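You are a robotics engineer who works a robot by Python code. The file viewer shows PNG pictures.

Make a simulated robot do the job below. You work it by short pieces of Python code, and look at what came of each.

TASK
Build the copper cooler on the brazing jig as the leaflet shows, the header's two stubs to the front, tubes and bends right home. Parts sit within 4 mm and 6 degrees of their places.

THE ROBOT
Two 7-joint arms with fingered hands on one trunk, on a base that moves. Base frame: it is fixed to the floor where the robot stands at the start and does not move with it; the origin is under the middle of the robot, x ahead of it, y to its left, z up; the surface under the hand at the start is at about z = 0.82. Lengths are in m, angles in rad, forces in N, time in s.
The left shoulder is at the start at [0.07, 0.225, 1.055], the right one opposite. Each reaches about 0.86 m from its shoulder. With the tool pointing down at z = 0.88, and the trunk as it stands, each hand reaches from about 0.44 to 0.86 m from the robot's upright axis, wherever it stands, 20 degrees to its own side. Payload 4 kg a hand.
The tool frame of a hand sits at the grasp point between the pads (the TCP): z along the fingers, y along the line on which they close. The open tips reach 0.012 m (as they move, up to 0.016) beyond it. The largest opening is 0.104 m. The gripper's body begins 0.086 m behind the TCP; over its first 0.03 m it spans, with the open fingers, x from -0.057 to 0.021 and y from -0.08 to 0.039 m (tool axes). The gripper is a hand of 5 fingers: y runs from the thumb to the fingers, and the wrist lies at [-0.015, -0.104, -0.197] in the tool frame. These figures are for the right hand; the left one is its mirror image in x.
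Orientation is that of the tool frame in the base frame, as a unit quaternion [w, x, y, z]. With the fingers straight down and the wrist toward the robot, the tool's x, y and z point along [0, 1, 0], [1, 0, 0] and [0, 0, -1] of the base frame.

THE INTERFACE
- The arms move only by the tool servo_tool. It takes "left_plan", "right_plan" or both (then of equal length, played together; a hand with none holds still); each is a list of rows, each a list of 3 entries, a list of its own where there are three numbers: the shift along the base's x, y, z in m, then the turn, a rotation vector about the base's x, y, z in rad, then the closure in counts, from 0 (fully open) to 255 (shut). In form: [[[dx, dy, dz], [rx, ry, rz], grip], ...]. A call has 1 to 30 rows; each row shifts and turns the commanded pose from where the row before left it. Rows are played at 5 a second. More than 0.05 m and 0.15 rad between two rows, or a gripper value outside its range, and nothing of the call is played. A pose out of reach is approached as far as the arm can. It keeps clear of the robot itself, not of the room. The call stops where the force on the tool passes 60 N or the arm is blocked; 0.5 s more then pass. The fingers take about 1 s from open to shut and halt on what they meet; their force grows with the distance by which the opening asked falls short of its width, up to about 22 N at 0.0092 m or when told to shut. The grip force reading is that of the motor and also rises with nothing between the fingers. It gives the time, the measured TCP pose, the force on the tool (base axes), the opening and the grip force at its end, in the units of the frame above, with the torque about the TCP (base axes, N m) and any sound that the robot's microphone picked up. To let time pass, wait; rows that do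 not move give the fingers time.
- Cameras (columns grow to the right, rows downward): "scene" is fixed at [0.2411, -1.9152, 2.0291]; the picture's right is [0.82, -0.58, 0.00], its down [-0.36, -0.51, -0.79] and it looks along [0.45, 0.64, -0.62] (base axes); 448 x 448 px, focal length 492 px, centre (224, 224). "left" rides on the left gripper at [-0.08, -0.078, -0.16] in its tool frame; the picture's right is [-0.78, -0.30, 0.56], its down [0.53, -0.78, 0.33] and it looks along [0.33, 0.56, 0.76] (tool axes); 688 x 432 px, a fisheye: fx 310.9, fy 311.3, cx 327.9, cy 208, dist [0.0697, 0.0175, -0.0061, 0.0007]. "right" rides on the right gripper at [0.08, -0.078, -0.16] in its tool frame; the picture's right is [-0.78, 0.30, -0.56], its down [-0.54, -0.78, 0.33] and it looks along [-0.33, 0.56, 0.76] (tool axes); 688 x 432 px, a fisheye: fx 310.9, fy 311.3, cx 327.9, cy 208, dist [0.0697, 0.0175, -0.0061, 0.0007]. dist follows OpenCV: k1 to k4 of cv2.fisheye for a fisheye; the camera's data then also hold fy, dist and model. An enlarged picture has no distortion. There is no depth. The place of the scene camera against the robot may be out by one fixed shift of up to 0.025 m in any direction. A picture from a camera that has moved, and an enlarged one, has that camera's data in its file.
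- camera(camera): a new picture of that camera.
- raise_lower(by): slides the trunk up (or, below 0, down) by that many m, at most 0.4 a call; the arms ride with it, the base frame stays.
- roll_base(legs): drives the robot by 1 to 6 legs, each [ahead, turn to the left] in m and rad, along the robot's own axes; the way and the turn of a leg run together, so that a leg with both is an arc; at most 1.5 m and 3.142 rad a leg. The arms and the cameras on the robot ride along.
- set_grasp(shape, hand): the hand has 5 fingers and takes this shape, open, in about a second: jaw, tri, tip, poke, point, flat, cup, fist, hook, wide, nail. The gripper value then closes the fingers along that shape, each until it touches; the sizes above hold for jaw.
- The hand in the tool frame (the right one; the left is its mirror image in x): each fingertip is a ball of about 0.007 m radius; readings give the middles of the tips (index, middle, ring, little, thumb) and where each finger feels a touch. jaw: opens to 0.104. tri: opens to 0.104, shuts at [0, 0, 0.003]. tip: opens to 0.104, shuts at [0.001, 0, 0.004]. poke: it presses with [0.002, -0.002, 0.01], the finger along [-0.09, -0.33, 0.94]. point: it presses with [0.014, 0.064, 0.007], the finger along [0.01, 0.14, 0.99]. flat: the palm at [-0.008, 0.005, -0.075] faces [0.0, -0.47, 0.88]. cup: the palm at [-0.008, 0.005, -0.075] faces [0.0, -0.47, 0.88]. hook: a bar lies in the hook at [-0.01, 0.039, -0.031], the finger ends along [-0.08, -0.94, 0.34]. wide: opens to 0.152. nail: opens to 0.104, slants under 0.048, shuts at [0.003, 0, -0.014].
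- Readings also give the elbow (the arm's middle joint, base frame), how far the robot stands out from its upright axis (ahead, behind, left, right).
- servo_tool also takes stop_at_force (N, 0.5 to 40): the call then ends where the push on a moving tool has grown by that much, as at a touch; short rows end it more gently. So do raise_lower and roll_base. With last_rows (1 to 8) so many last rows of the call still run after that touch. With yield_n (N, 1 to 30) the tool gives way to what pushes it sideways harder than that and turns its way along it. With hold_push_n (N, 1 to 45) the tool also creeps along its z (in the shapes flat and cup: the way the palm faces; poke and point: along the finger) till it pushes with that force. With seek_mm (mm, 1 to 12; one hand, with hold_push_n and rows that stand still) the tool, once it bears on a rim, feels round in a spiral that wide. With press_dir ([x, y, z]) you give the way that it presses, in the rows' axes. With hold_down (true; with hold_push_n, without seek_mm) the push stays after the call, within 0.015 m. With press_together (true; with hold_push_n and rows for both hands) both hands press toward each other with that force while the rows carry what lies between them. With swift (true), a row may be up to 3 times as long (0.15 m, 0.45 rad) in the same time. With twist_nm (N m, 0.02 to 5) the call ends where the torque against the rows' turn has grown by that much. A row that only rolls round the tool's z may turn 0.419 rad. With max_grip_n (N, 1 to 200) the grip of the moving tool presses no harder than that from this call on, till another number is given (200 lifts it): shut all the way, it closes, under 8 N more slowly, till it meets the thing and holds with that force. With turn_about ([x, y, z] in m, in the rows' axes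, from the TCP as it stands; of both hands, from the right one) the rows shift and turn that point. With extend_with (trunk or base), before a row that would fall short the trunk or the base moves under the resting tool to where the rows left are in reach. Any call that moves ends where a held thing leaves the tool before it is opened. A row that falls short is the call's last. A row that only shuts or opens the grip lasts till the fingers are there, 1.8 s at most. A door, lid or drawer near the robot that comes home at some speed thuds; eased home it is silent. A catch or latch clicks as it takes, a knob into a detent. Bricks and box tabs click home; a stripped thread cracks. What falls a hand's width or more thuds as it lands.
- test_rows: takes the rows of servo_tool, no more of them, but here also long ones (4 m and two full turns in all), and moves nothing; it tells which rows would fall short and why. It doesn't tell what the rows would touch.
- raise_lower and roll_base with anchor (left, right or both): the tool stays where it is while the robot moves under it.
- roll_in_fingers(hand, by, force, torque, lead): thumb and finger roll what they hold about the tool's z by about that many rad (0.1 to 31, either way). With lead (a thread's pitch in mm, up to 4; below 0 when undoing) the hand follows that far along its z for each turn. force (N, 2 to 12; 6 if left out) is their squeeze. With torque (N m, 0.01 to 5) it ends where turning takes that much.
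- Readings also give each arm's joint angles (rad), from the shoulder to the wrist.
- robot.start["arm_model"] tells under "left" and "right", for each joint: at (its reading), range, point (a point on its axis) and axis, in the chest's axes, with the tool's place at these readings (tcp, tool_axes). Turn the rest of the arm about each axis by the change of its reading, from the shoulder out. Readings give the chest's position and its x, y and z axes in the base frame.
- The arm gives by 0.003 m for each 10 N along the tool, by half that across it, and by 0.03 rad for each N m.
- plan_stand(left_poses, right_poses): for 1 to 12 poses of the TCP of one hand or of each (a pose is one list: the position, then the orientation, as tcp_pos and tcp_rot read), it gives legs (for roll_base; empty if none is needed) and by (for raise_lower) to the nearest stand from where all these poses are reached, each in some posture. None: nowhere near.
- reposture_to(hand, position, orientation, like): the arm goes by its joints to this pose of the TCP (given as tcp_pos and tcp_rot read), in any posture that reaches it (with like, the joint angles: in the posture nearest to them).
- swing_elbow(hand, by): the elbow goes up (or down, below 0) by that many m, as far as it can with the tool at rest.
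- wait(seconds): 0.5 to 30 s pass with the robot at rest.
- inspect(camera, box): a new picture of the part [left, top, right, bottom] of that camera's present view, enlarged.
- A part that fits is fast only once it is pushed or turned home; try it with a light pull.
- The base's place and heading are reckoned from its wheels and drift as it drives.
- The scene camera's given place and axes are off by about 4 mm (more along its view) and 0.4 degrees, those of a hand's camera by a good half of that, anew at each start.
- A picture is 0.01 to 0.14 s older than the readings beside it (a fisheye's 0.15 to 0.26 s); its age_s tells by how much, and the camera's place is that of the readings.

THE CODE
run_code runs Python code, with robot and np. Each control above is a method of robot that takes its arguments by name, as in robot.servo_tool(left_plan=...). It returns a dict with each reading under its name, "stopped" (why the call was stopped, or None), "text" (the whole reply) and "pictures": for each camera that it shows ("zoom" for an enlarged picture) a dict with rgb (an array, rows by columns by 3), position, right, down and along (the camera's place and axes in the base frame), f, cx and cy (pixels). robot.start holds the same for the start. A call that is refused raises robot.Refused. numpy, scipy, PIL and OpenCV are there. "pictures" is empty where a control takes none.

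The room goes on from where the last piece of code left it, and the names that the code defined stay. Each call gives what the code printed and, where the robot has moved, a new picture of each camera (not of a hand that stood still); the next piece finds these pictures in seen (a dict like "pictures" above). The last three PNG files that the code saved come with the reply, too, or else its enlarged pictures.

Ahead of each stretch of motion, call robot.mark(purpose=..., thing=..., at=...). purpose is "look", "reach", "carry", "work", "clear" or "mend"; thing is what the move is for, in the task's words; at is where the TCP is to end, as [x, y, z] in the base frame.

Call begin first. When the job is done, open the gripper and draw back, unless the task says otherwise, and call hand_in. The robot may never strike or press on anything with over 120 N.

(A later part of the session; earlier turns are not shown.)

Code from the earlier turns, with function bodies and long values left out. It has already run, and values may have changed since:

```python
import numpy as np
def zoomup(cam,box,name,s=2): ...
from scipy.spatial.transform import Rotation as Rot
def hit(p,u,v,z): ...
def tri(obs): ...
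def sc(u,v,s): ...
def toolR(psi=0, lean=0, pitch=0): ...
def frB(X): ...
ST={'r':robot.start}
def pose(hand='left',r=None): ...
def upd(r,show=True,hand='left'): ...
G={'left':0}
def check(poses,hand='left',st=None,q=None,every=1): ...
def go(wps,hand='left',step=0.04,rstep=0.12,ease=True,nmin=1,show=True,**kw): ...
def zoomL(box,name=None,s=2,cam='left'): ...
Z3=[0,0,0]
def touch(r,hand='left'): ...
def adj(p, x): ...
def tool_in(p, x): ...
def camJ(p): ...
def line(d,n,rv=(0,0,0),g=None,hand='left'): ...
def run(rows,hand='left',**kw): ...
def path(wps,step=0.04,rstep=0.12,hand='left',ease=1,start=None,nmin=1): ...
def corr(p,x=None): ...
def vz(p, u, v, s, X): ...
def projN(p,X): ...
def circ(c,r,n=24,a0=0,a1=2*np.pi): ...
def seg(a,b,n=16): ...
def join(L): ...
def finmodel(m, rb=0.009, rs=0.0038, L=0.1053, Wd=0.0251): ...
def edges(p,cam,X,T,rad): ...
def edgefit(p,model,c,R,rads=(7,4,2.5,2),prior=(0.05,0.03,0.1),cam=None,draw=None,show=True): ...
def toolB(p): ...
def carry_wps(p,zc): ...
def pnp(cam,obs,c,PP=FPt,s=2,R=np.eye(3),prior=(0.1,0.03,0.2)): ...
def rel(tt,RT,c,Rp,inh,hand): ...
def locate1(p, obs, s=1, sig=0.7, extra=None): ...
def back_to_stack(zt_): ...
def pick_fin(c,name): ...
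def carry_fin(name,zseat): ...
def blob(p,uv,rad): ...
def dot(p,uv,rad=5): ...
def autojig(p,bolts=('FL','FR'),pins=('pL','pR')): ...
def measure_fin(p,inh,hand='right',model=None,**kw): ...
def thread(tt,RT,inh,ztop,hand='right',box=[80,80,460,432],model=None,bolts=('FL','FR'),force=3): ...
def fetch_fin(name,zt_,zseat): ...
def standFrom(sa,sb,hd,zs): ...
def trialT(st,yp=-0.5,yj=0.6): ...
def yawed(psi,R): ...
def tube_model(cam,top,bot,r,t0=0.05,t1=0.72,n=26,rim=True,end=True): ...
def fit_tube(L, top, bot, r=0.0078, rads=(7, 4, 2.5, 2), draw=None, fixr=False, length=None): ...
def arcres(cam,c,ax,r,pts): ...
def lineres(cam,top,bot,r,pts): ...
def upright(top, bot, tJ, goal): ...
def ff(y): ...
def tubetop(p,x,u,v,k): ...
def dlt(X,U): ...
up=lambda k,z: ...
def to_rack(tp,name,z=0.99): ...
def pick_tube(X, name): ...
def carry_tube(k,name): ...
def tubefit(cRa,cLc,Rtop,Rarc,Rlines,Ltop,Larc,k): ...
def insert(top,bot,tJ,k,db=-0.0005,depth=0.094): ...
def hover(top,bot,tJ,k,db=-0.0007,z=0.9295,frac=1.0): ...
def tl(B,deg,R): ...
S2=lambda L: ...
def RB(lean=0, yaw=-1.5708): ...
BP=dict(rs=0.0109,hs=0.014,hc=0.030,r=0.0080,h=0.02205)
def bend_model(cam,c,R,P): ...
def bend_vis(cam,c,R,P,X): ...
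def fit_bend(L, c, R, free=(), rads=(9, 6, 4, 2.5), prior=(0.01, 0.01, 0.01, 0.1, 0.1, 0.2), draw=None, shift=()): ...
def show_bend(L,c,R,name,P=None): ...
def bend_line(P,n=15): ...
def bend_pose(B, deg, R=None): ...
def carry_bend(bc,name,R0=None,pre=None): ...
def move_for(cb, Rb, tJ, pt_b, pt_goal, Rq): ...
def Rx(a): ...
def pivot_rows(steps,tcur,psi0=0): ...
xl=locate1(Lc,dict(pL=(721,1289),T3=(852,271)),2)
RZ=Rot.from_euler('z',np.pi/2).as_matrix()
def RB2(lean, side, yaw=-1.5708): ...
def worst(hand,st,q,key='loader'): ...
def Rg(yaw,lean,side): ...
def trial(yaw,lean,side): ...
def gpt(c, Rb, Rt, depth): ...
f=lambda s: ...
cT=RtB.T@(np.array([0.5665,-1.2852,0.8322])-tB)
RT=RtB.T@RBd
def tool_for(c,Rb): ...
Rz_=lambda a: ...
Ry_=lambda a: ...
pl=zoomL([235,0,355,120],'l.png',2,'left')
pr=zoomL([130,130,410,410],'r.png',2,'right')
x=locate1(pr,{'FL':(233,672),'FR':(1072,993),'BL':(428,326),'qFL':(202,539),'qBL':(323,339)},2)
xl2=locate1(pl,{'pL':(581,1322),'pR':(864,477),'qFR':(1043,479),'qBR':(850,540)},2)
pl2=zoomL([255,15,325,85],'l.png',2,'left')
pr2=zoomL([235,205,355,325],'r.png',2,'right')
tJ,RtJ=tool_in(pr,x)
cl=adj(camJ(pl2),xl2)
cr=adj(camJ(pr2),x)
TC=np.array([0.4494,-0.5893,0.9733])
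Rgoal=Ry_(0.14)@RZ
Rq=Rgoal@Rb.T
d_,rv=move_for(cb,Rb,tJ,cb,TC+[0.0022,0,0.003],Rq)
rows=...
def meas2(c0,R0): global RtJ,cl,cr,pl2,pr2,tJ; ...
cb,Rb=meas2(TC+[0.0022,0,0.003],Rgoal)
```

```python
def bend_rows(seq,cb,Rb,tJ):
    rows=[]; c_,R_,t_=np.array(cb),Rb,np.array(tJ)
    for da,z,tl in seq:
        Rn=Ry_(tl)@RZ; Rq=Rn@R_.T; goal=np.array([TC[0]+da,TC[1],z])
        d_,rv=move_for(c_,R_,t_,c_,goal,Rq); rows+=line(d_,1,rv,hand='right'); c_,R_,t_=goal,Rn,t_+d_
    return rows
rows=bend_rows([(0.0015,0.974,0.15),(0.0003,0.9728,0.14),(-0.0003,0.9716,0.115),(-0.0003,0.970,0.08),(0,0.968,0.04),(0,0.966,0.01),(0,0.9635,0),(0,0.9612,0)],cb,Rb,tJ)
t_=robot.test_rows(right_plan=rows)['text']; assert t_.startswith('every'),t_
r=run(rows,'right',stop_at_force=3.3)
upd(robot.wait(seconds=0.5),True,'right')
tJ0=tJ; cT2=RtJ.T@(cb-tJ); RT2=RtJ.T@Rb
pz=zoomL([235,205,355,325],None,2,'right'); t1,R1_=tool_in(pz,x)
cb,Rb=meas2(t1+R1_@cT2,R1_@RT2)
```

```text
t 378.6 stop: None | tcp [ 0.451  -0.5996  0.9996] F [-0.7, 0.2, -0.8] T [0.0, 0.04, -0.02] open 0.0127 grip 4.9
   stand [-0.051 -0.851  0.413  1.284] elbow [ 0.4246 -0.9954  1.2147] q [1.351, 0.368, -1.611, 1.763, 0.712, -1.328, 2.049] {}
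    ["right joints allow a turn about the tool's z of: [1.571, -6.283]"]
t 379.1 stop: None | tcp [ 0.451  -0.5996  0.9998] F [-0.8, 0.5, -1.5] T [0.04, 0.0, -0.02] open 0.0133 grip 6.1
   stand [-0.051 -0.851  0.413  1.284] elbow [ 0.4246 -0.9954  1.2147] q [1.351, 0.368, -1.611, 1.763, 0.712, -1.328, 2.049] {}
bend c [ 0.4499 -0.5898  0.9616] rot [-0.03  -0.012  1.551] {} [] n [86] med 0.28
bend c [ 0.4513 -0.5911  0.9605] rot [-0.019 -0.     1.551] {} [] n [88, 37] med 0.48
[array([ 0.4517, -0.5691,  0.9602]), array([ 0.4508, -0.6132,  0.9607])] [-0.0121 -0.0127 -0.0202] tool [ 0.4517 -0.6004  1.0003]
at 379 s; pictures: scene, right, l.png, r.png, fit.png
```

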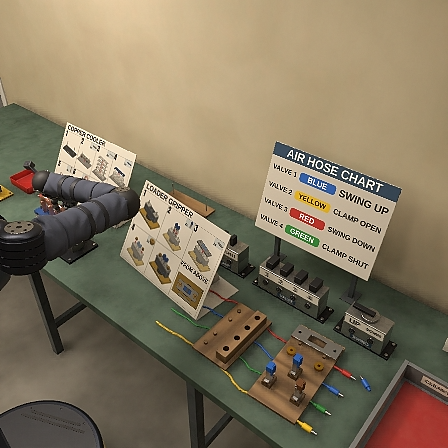

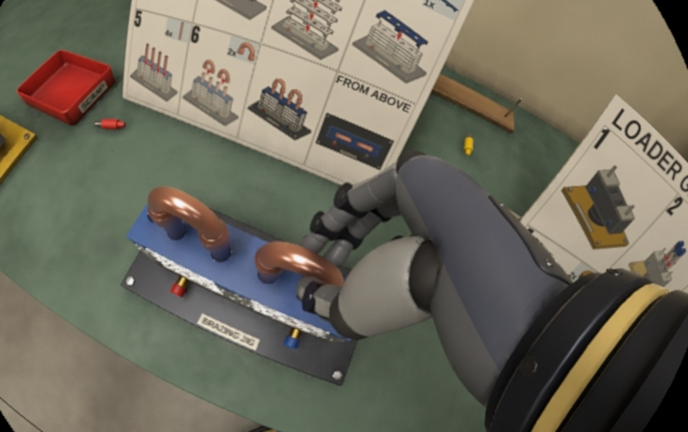

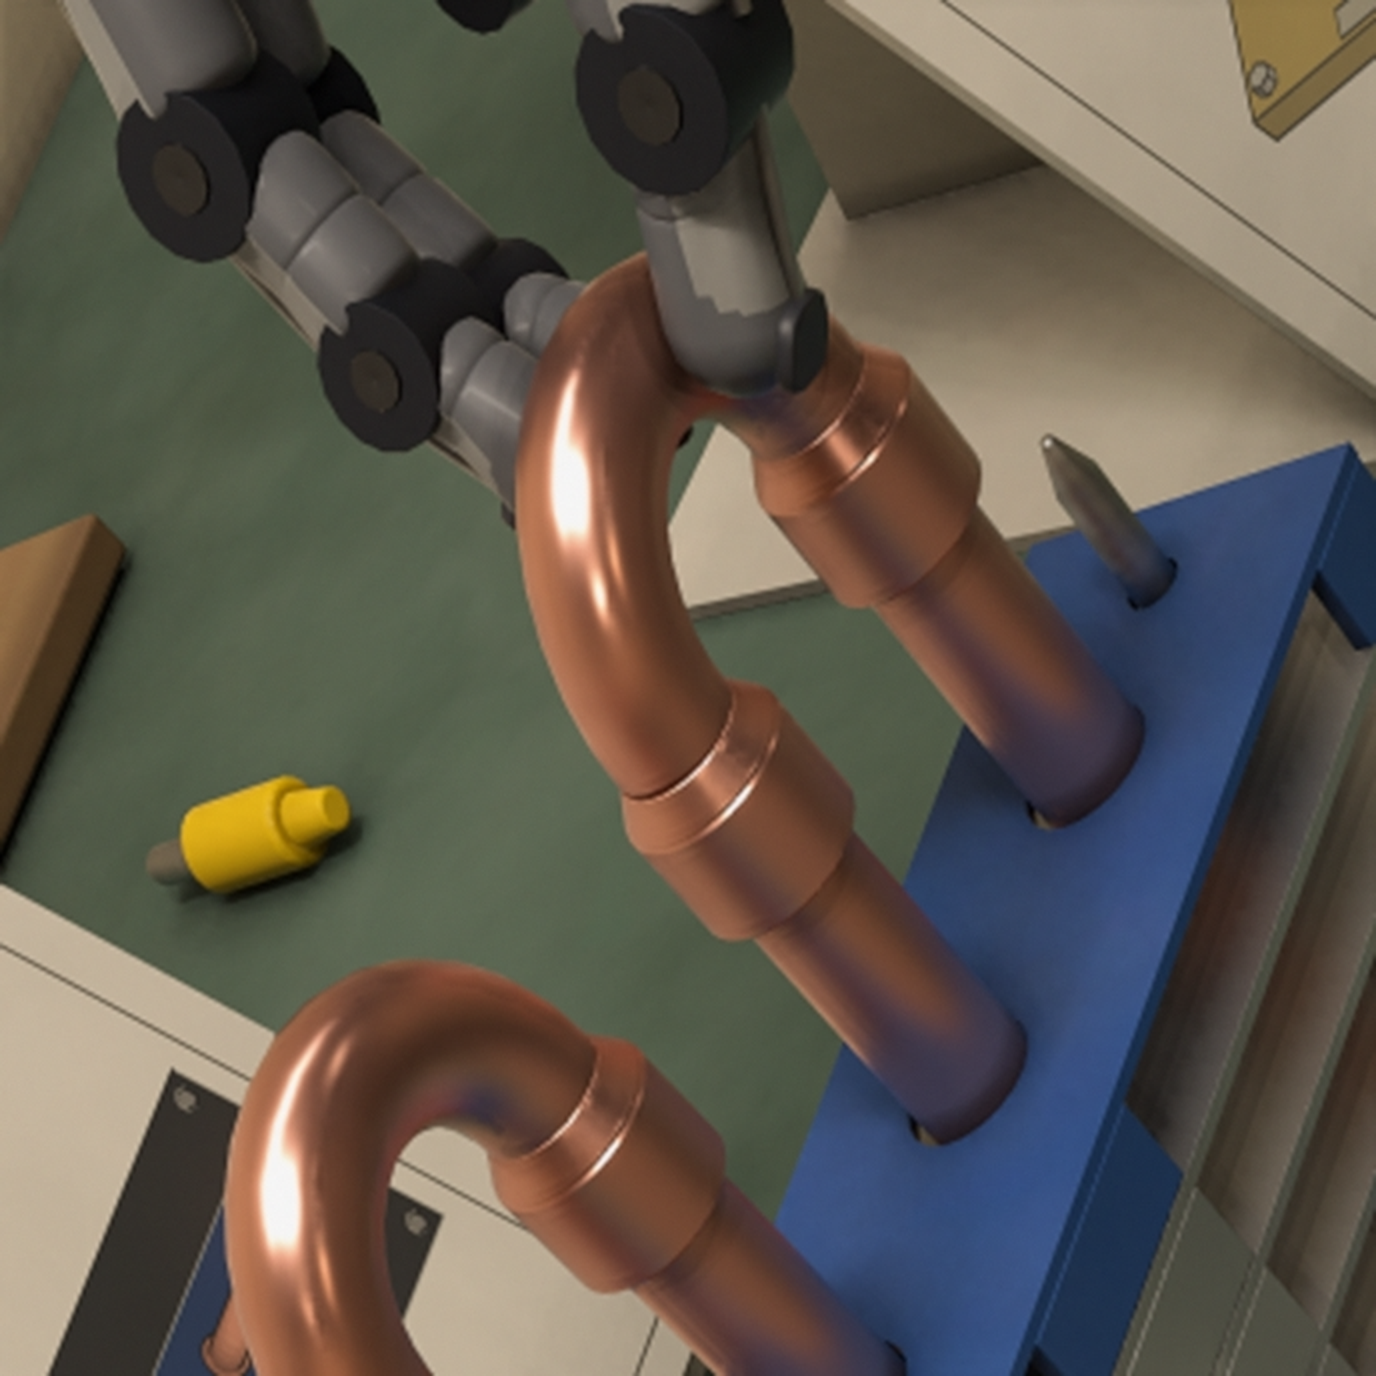

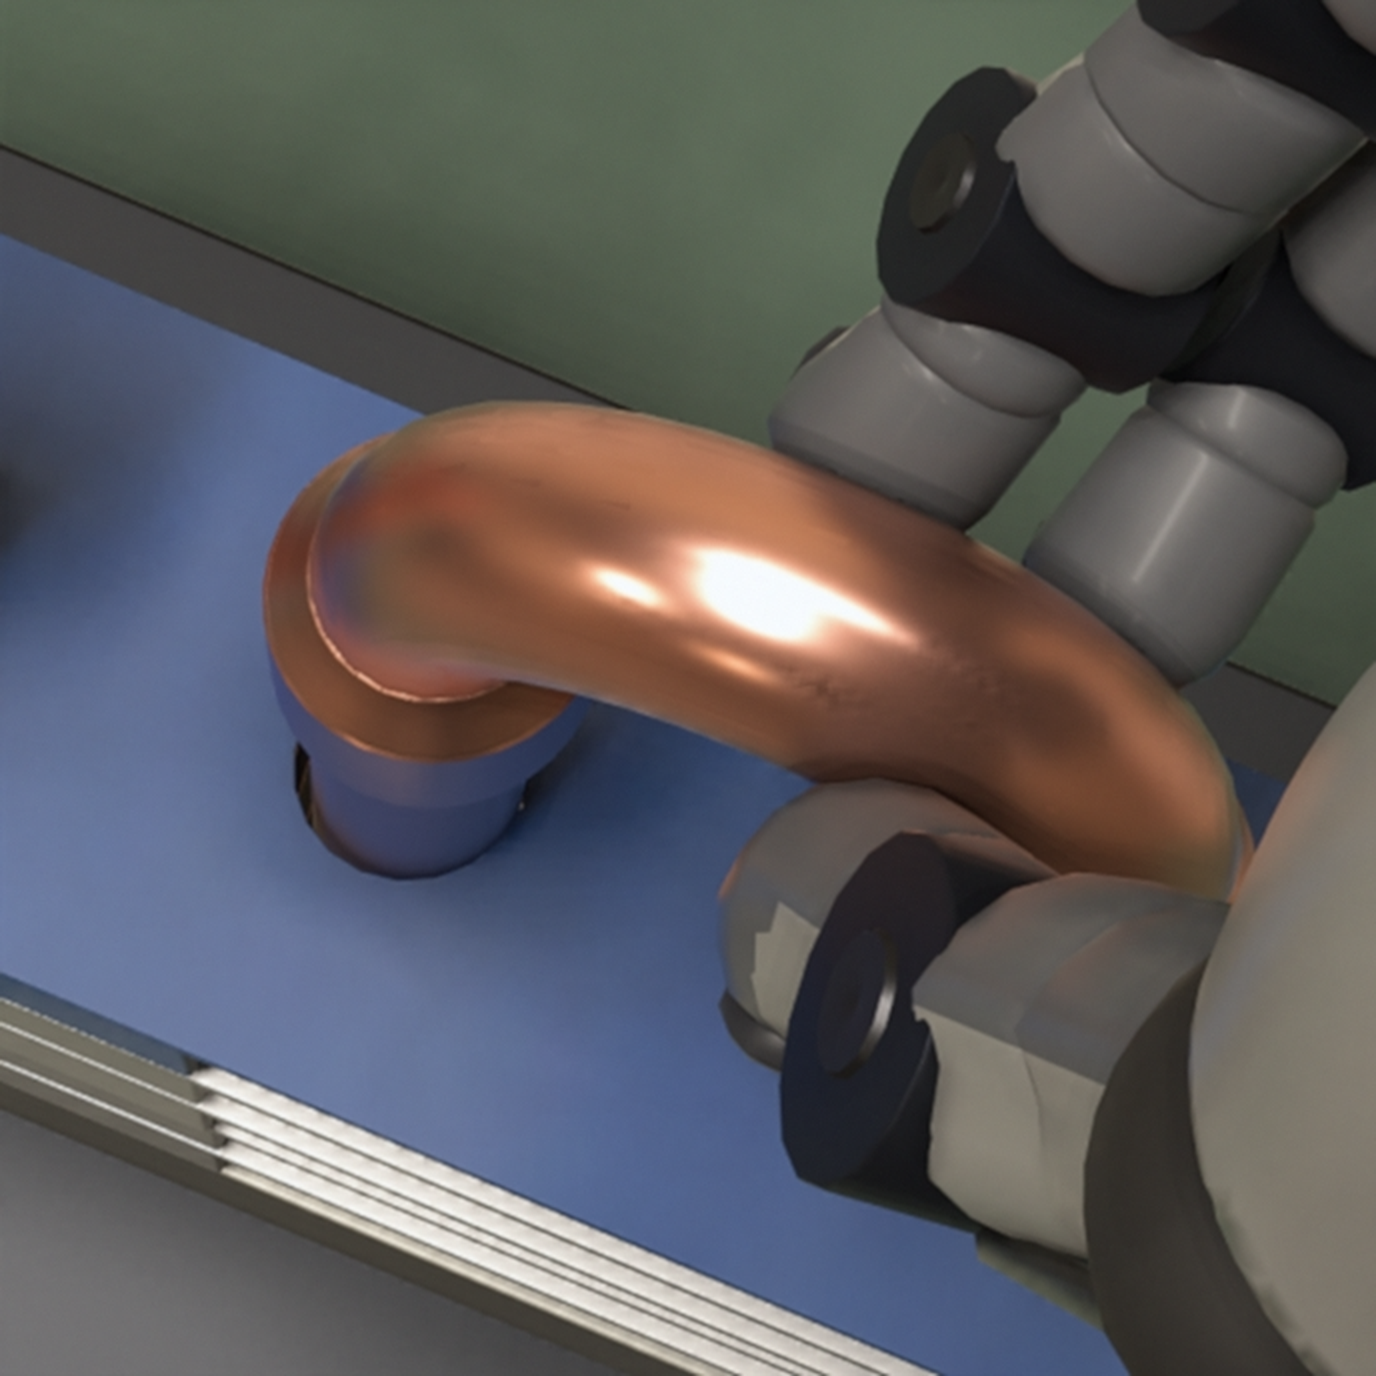

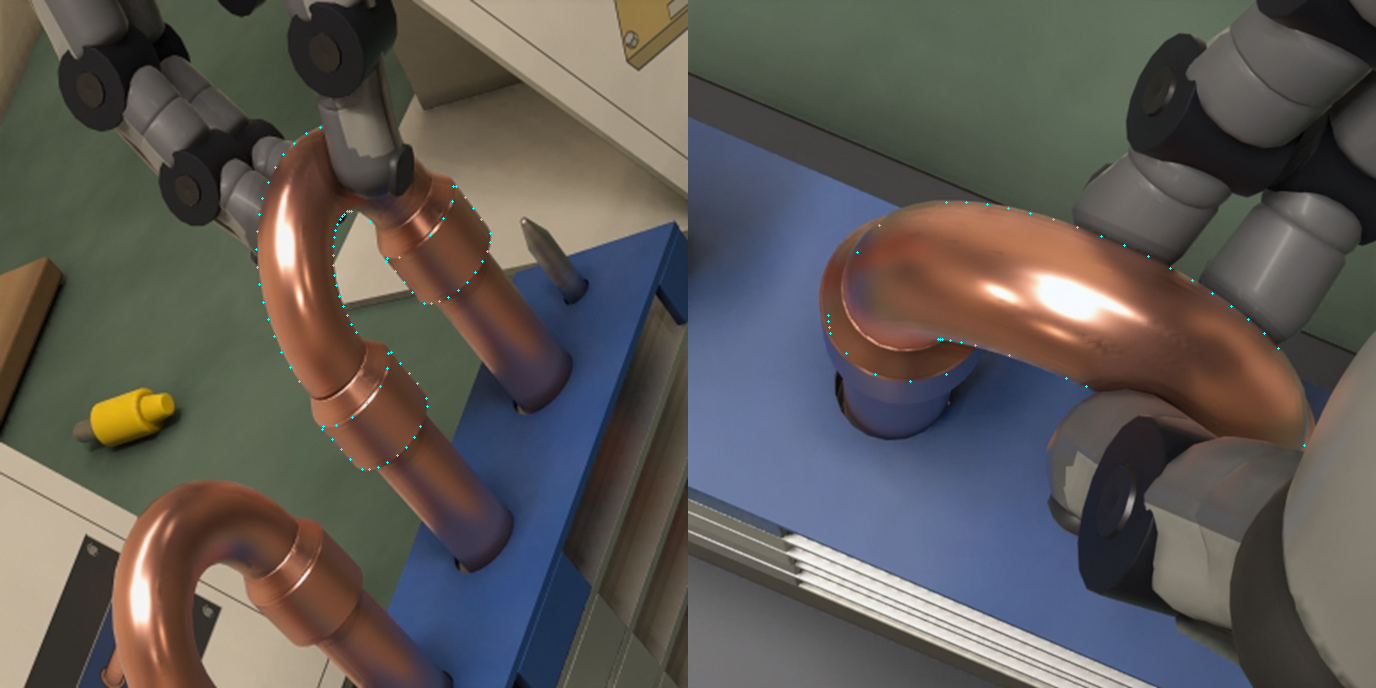

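```python
p,R=pose('right')
robot.mark(purpose='work',thing='second return bend',at=list(frB(p+[0,0,-0.004])))
r=run(line([-0.0005,0.0005,-0.0054],4,hand='right'),'right',stop_at_force=4.5)
print(r['right_fingertips'],touch(r,'right'))
pl2=zoomL([255,15,325,85],'l.png',2,'left'); cl=adj(camJ(pl2),xl2)
cb,Rb,_=fit_bend([(pl2,cl)],[0.4499,-0.5898,0.961],RZ,rads=(9,6,4,2.5),prior=(0.001,0.01,0.01,0.1,0.1,0.1))
```

```text
t 380.4 stop: None | tcp [ 0.4483 -0.5993  0.9929] F [0.2, 1.1, -0.5] T [-0.04, -0.03, -0.02] open 0.0102 grip 3.0
   stand [-0.051 -0.851  0.413  1.284] elbow [ 0.4224 -0.9946  1.2089] q [1.34, 0.365, -1.616, 1.758, 0.7, -1.325, 2.054] {}
    ["right joints allow a turn about the tool's z of: [1.571, -6.283]"]
[[0.0095, 0.0104, 0.0038], [-0.0079, 0.0125, 0.003], [-0.0256, -0.0049, -0.0653], [-0.0371, -0.0052, -0.0705], [0.0016, -0.0121, 0.003]] ['right_touch: [[0.0105, 0.006, 0.0027], [-0.0095, 0.007, 0.0022], -, -, [0.0012, -0.0071, -0.0008]]']
bend c [ 0.4476 -0.59    0.9613] rot [0.039 0.042 1.556] {} [] n [89] med 0.22
at 380 s; pictures: scene, right, l.png
```

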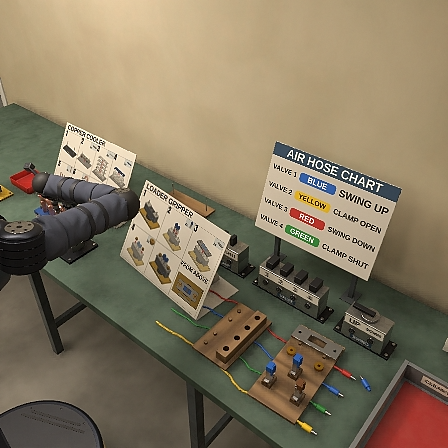

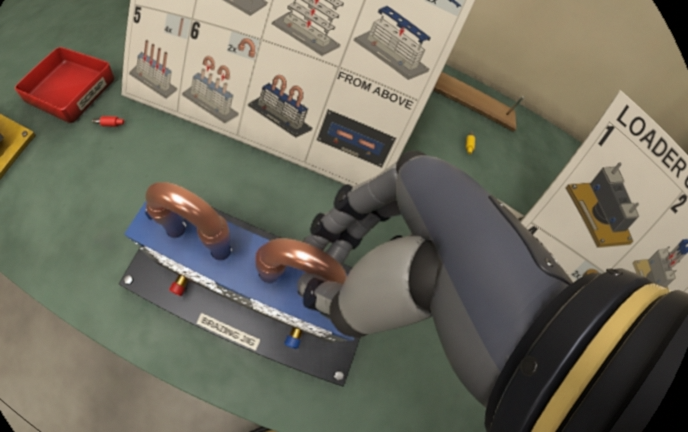

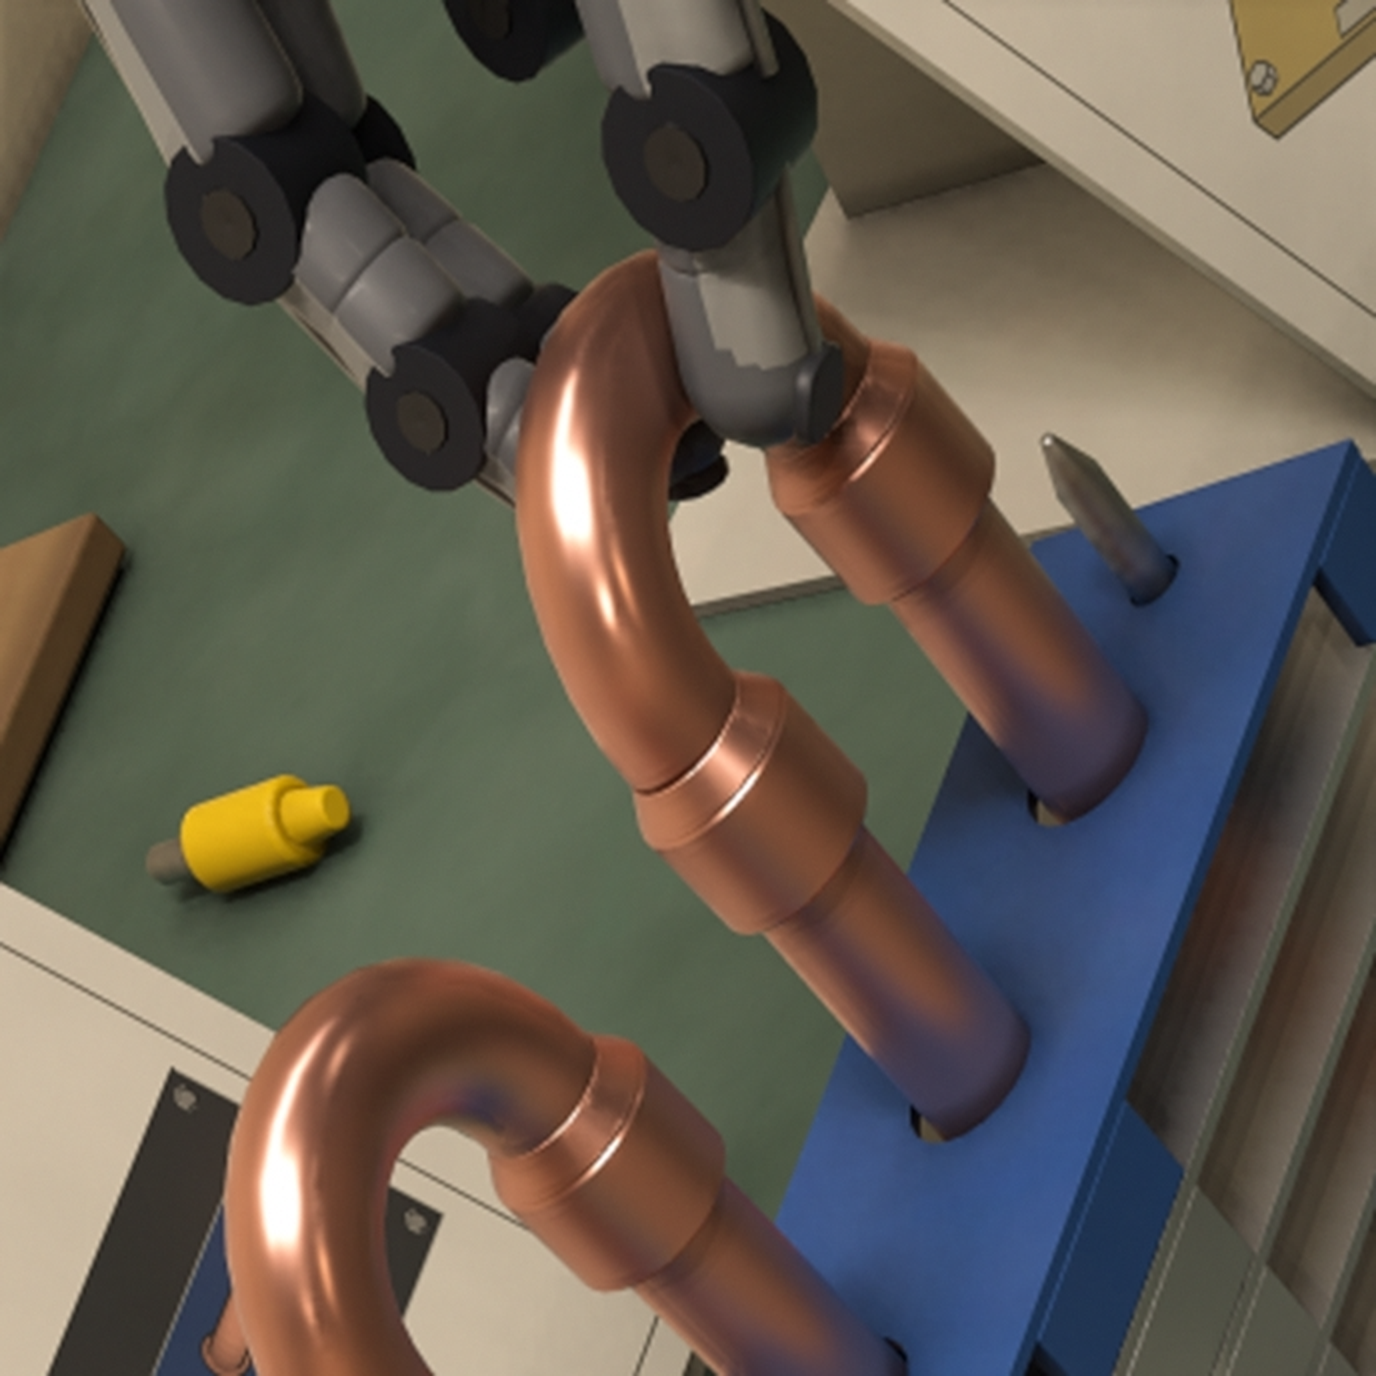

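```python
p,R=pose('right')
robot.mark(purpose='reach',thing='second return bend',at=list(frB([0.4475,-0.5893,1.027])))
Rm=Rot.from_rotvec(0.45*Rot.from_matrix(toolR(0)@R.T).as_rotvec()).as_matrix()@R
G0=G['right']; G['right']=180
wps=[([0.448,-0.5945,1.011],Rm,180),([0.4475,-0.5893,1.028],toolR(0),190)]
rows,poses=path(wps,hand='right',step=0.012,rstep=0.1,ease=1)
rows=[[Z3,Z3,180]]+rows; G['right']=G0
t_=robot.test_rows(right_plan=rows)['text']; print(len(rows)); assert t_.startswith('every'),t_
r=run(rows,'right',stop_at_force=4)
upd(robot.wait(seconds=0.5),False)
pl2=zoomL([255,15,325,85],'l.png',2,'left'); cl=adj(camJ(pl2),xl2)
cb,Rb,_=fit_bend([(pl2,cl)],[0.449,-0.5898,0.961],RZ,rads=(9,6,4,2.5),prior=(0.001,0.01,0.01,0.1,0.1,0.1))
pr=zoomL([130,140,410,420],'r.png',2,'right')
```

```text
7
t 383.5 stop: None | tcp [ 0.4476 -0.5898  1.0297] F [-0.7, 0.2, -1.0] T [0.0, 0.0, 0.0] open 0.0266 grip 0.1
   stand [-0.051 -0.851  0.413  1.284] elbow [ 0.4094 -0.9081  1.2628] q [1.499, 0.103, -1.662, 1.538, 0.881, -1.655, 1.861] {}
    ["right joints allow a turn about the tool's z of: [1.396, -3.142]"]
bend c [ 0.4493 -0.5889  0.9608] rot [-0.005 -0.004  1.568] {} [] n [98] med 0.3
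at 384 s; pictures: scene, right, l.png, r.png
```

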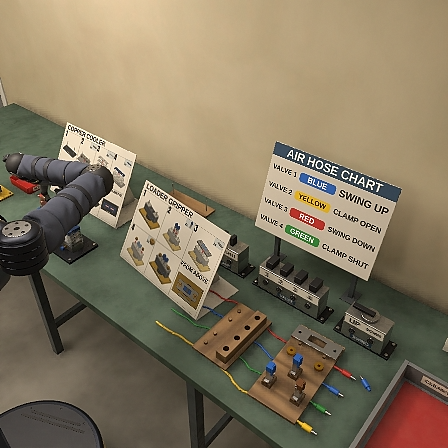

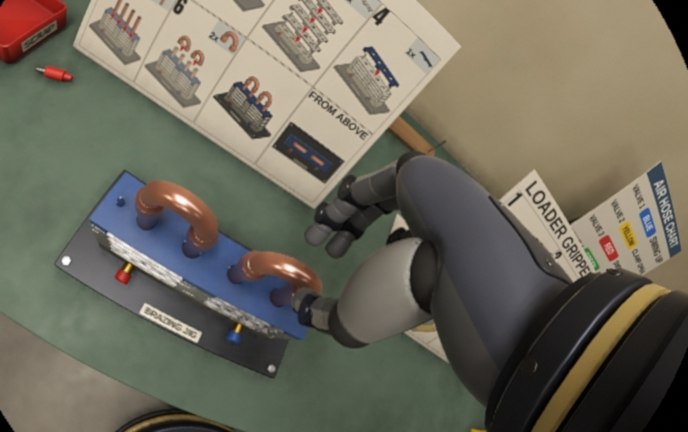

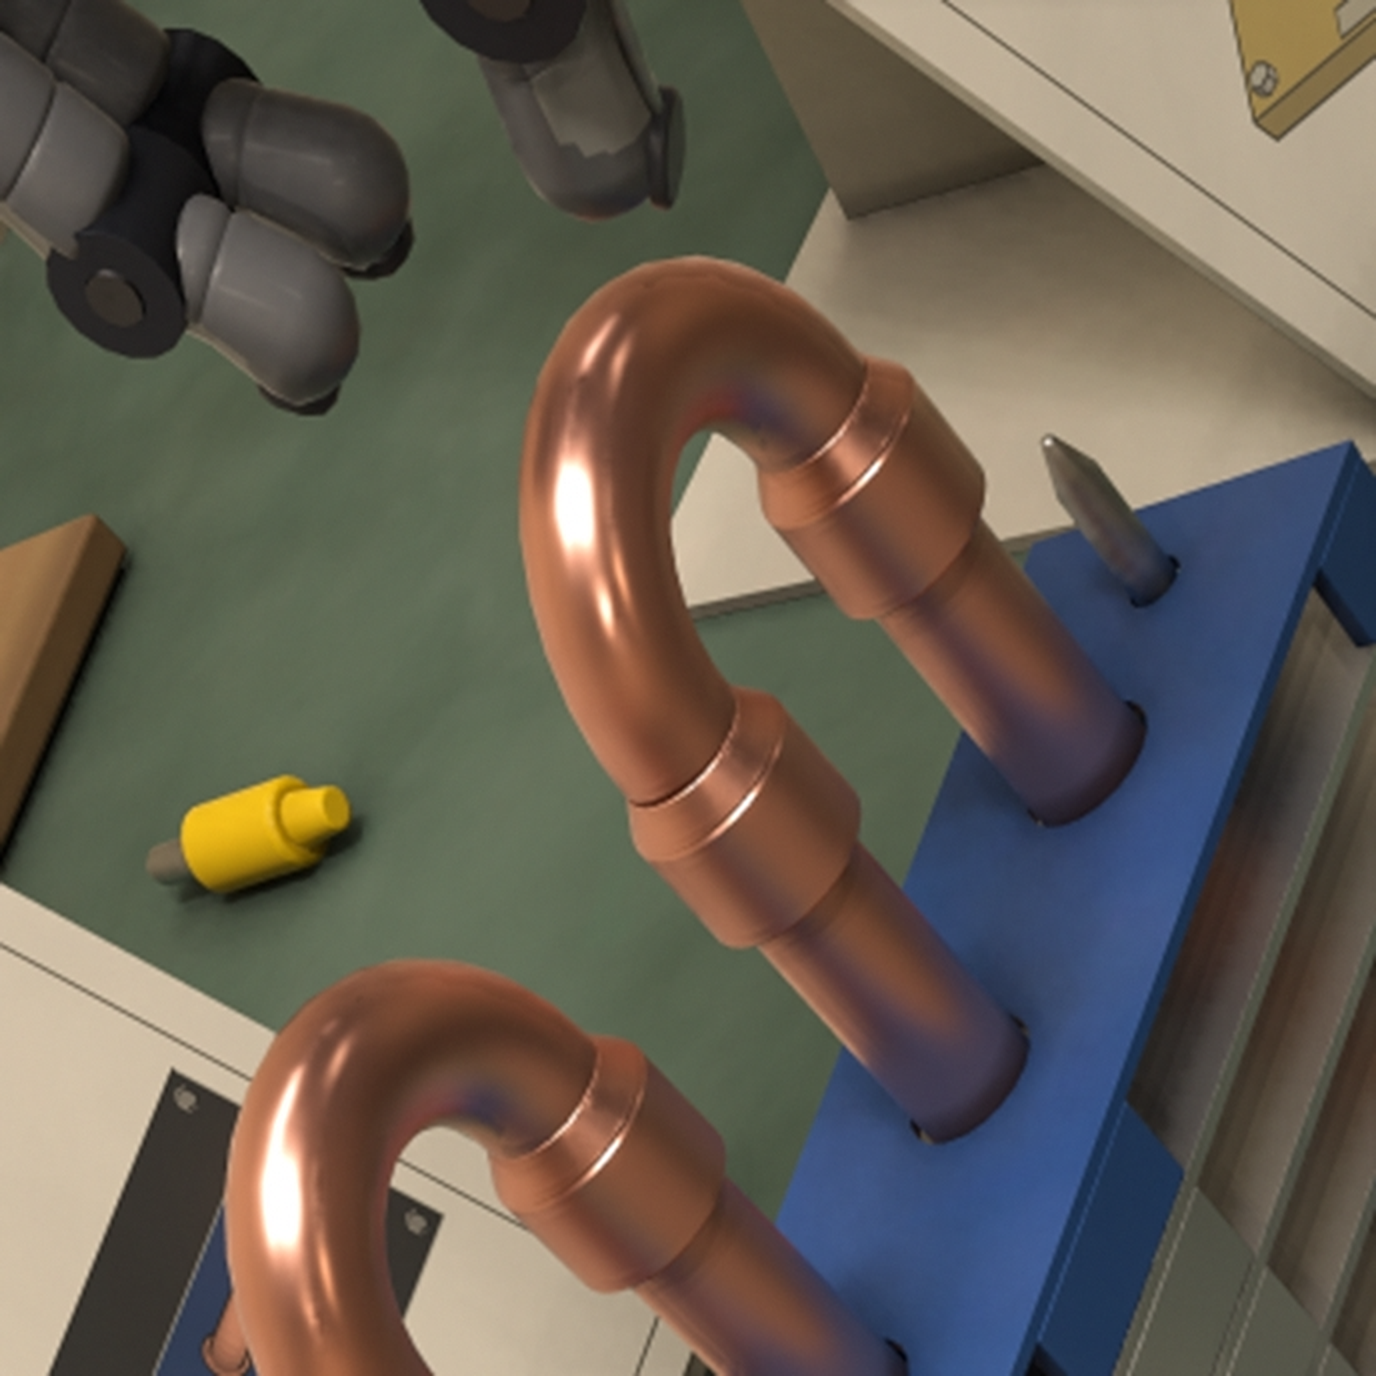

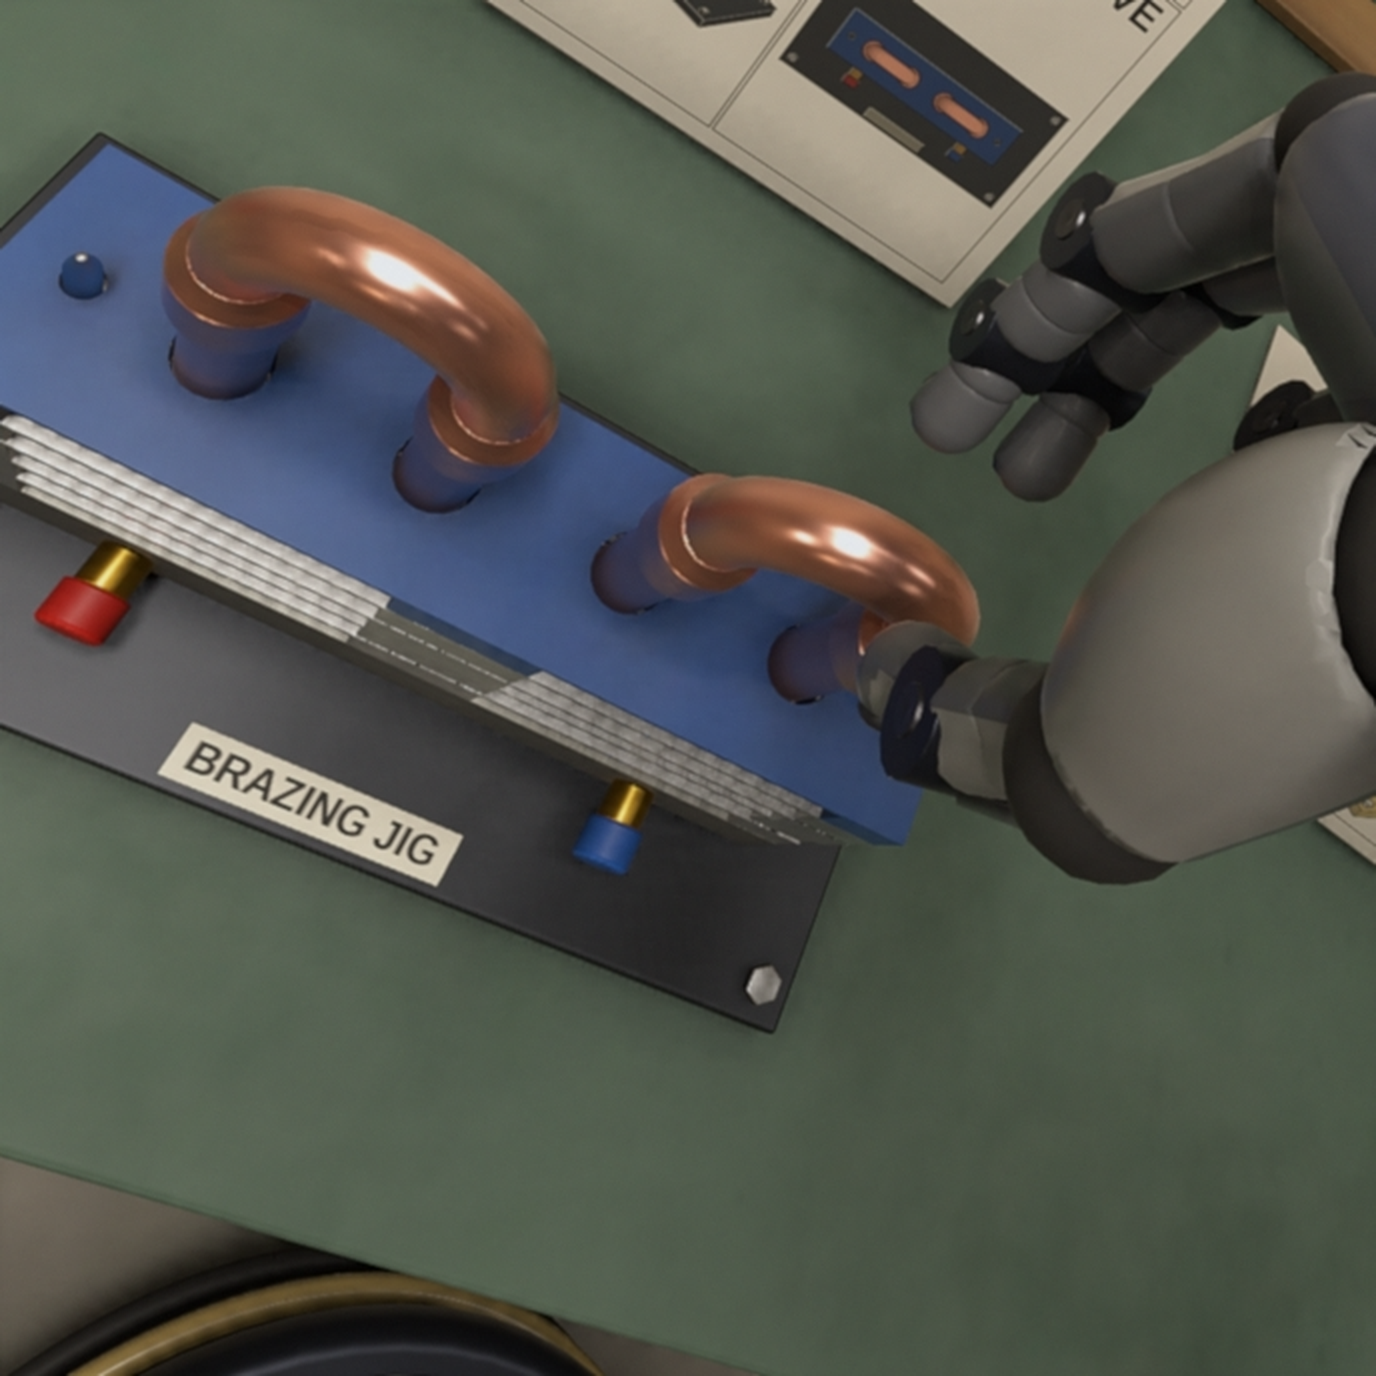

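```python
robot.mark(purpose='work',thing='second return bend',at=list(frB([0.4475,-0.5893,1.013])))
rows=line([0,0.0003,-0.002],1,g=225,hand='right')+line([0,0.0003,-0.003],1,g=255,hand='right')+line([0,0,-0.004],1,g=255,hand='right')+line([0,0,-0.016],8,g=255,hand='right')
t_=robot.test_rows(right_plan=rows)['text']; assert t_.startswith('every')
r=run(rows,'right',stop_at_force=8)
pl2=zoomL([255,15,325,85],'l.png',2,'left'); cl=adj(camJ(pl2),xl2)
cb,Rb,_=fit_bend([(pl2,cl)],[0.449,-0.5889,0.961],RZ,rads=(9,6,4,2.5),prior=(0.001,0.01,0.01,0.1,0.1,0.1))
```

```text
t 386.3 stop: stopped in row 9 (right hand): the force on the tool changed by as much as was asked; the commanded pose now lies on the row's line, as far along as the tool got | tcp [ 0.4495 -0.5884  1.0154] F [-0.5, -0.1, 1.0] T [0.02, -0.02, 0.01] open 0.0 grip 20.2
   stand [-0.051 -0.851  0.413  1.284] elbow [ 0.4092 -0.9065  1.2507] q [1.473, 0.099, -1.672, 1.522, 0.857, -1.637, 1.862] {}
    ["right joints allow a turn about the tool's z of: [1.396, -3.142]", "stopped in row 9 (right hand): the force on the tool changed by as much as was asked; the commanded pose now lies on the row's line, as far along as the tool got"]
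bend c [ 0.4494 -0.5889  0.9612] rot [0.001 0.002 1.566] {} [] n [91] med 0.3
at 386 s; pictures: scene, right, l.png
```

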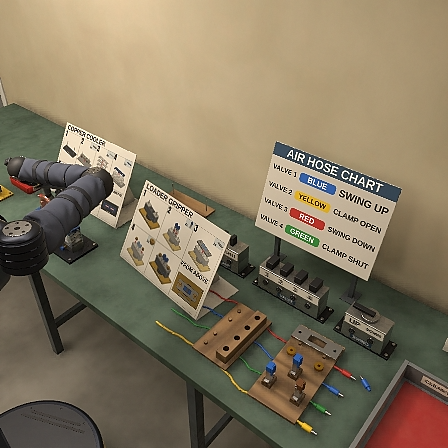

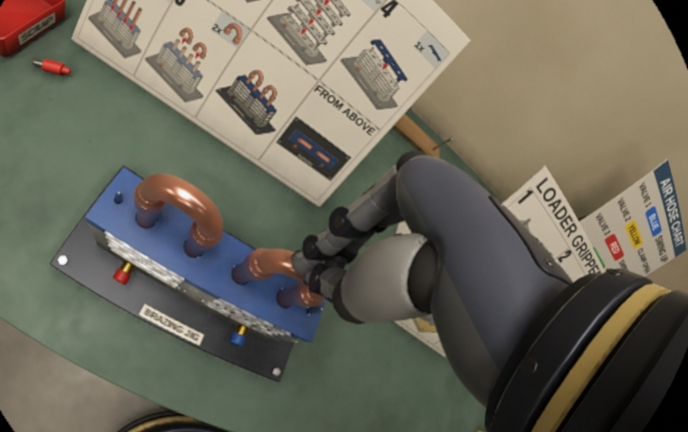

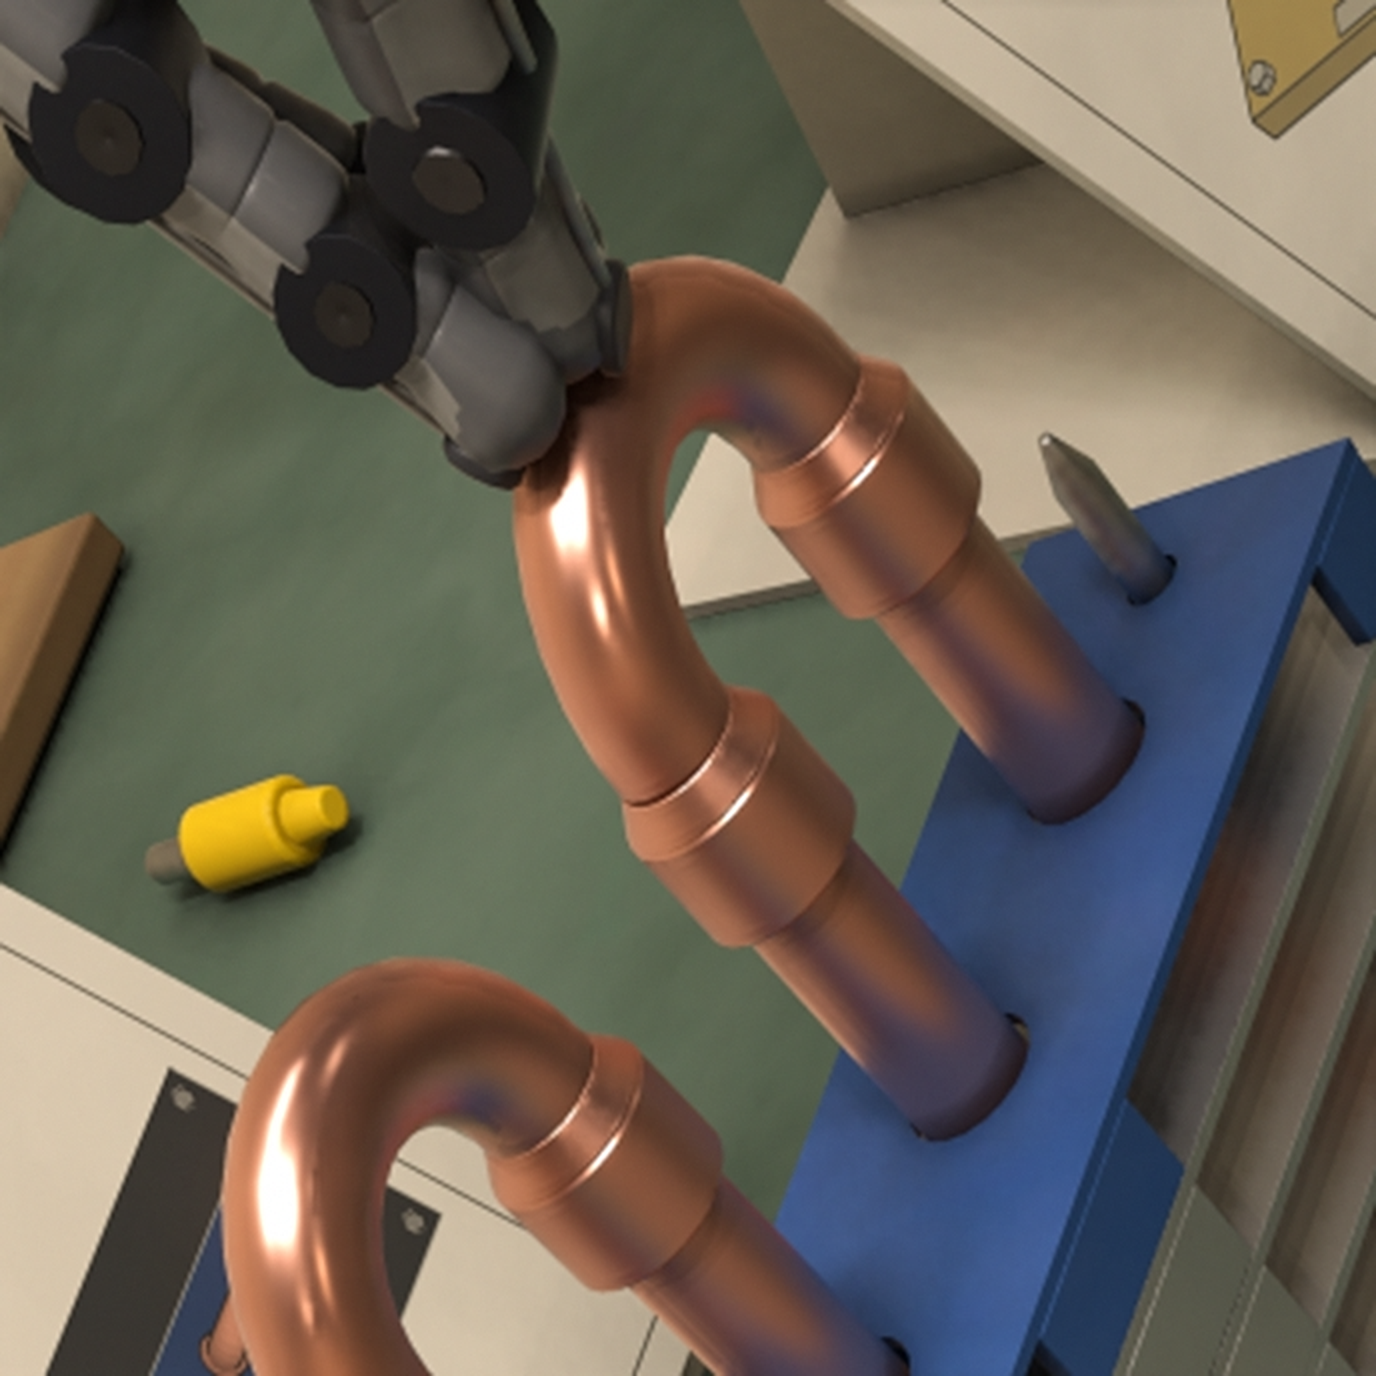

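```python
p,R=pose('right'); print('left',pose('left')[0],ST['r']['left_opening'])
end=[0.40,-0.745,1.09]
wps=[(p+[-0.002,-0.004,0.03],R,215),([0.43,-0.65,1.08],toolR(0.05),90),(end,toolR(0.15),0)]
rows,poses=path(wps,hand='right',step=0.035,rstep=0.11,ease=2); check(poses,'right',every=2)
t_=robot.test_rows(right_plan=rows)['text']; assert t_.startswith('every'),t_
robot.mark(purpose='clear',thing='copper cooler',at=list(frB(end)))
r=go(wps,'right',step=0.035,rstep=0.11,ease=2)
upd(robot.wait(seconds=1.0),False)
pl=zoomL([225,5,385,165],'l.png',2,'left')
ps=zoomup('scene',[30,195,110,275],'s.png',2)
```

```text
left [ 0.1608 -0.2315  1.0798] 0.0742
0 [ 0.449 -0.589  1.028] e0.000 elb [ 0.41 -0.91  1.26] [ 1.5  0.1 -1.7  1.5  0.9 -1.7  1.9] {}
2 [ 0.44  -0.617  1.068] e0.000 elb [ 0.42 -0.93  1.28] [ 1.6  0.2 -1.6  1.7  0.9 -1.7  1.9] {}
4 [ 0.421 -0.68   1.085] e0.000 elb [ 0.43 -0.99  1.29] [ 1.6  0.4 -1.6  2.   1.  -1.8  1.9] {}
6 [ 0.404 -0.734  1.09 ] e0.000 elb [ 0.43 -1.04  1.29] [ 1.6  0.5 -1.6  2.2  1.  -1.8  1.9] {}
7 [ 0.4   -0.745  1.09 ] e0.000 elb [ 0.43 -1.06  1.29] [ 1.6  0.6 -1.6  2.2  1.  -1.8  1.9] {}
t 388.4 stop: None | tcp [ 0.3992 -0.7467  1.0908] F [0.7, 0.4, 0.6] T [-0.02, 0.0, 0.02] open 0.0959 grip 0.2
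   stand [-0.051 -0.851  0.413  1.282] elbow [ 0.4279 -1.0531  1.2873] q [1.592, 0.56, -1.573, 2.229, 0.979, -1.789, 1.871] {}
    ["right joints allow a turn about the tool's z of: [1.222, -4.538]"]
   err [-0.8266 -1.6722  0.8   ] mm [-0.0028  0.0002 -0.0063]
at 391 s; pictures: scene, right, l.png, s.png
```

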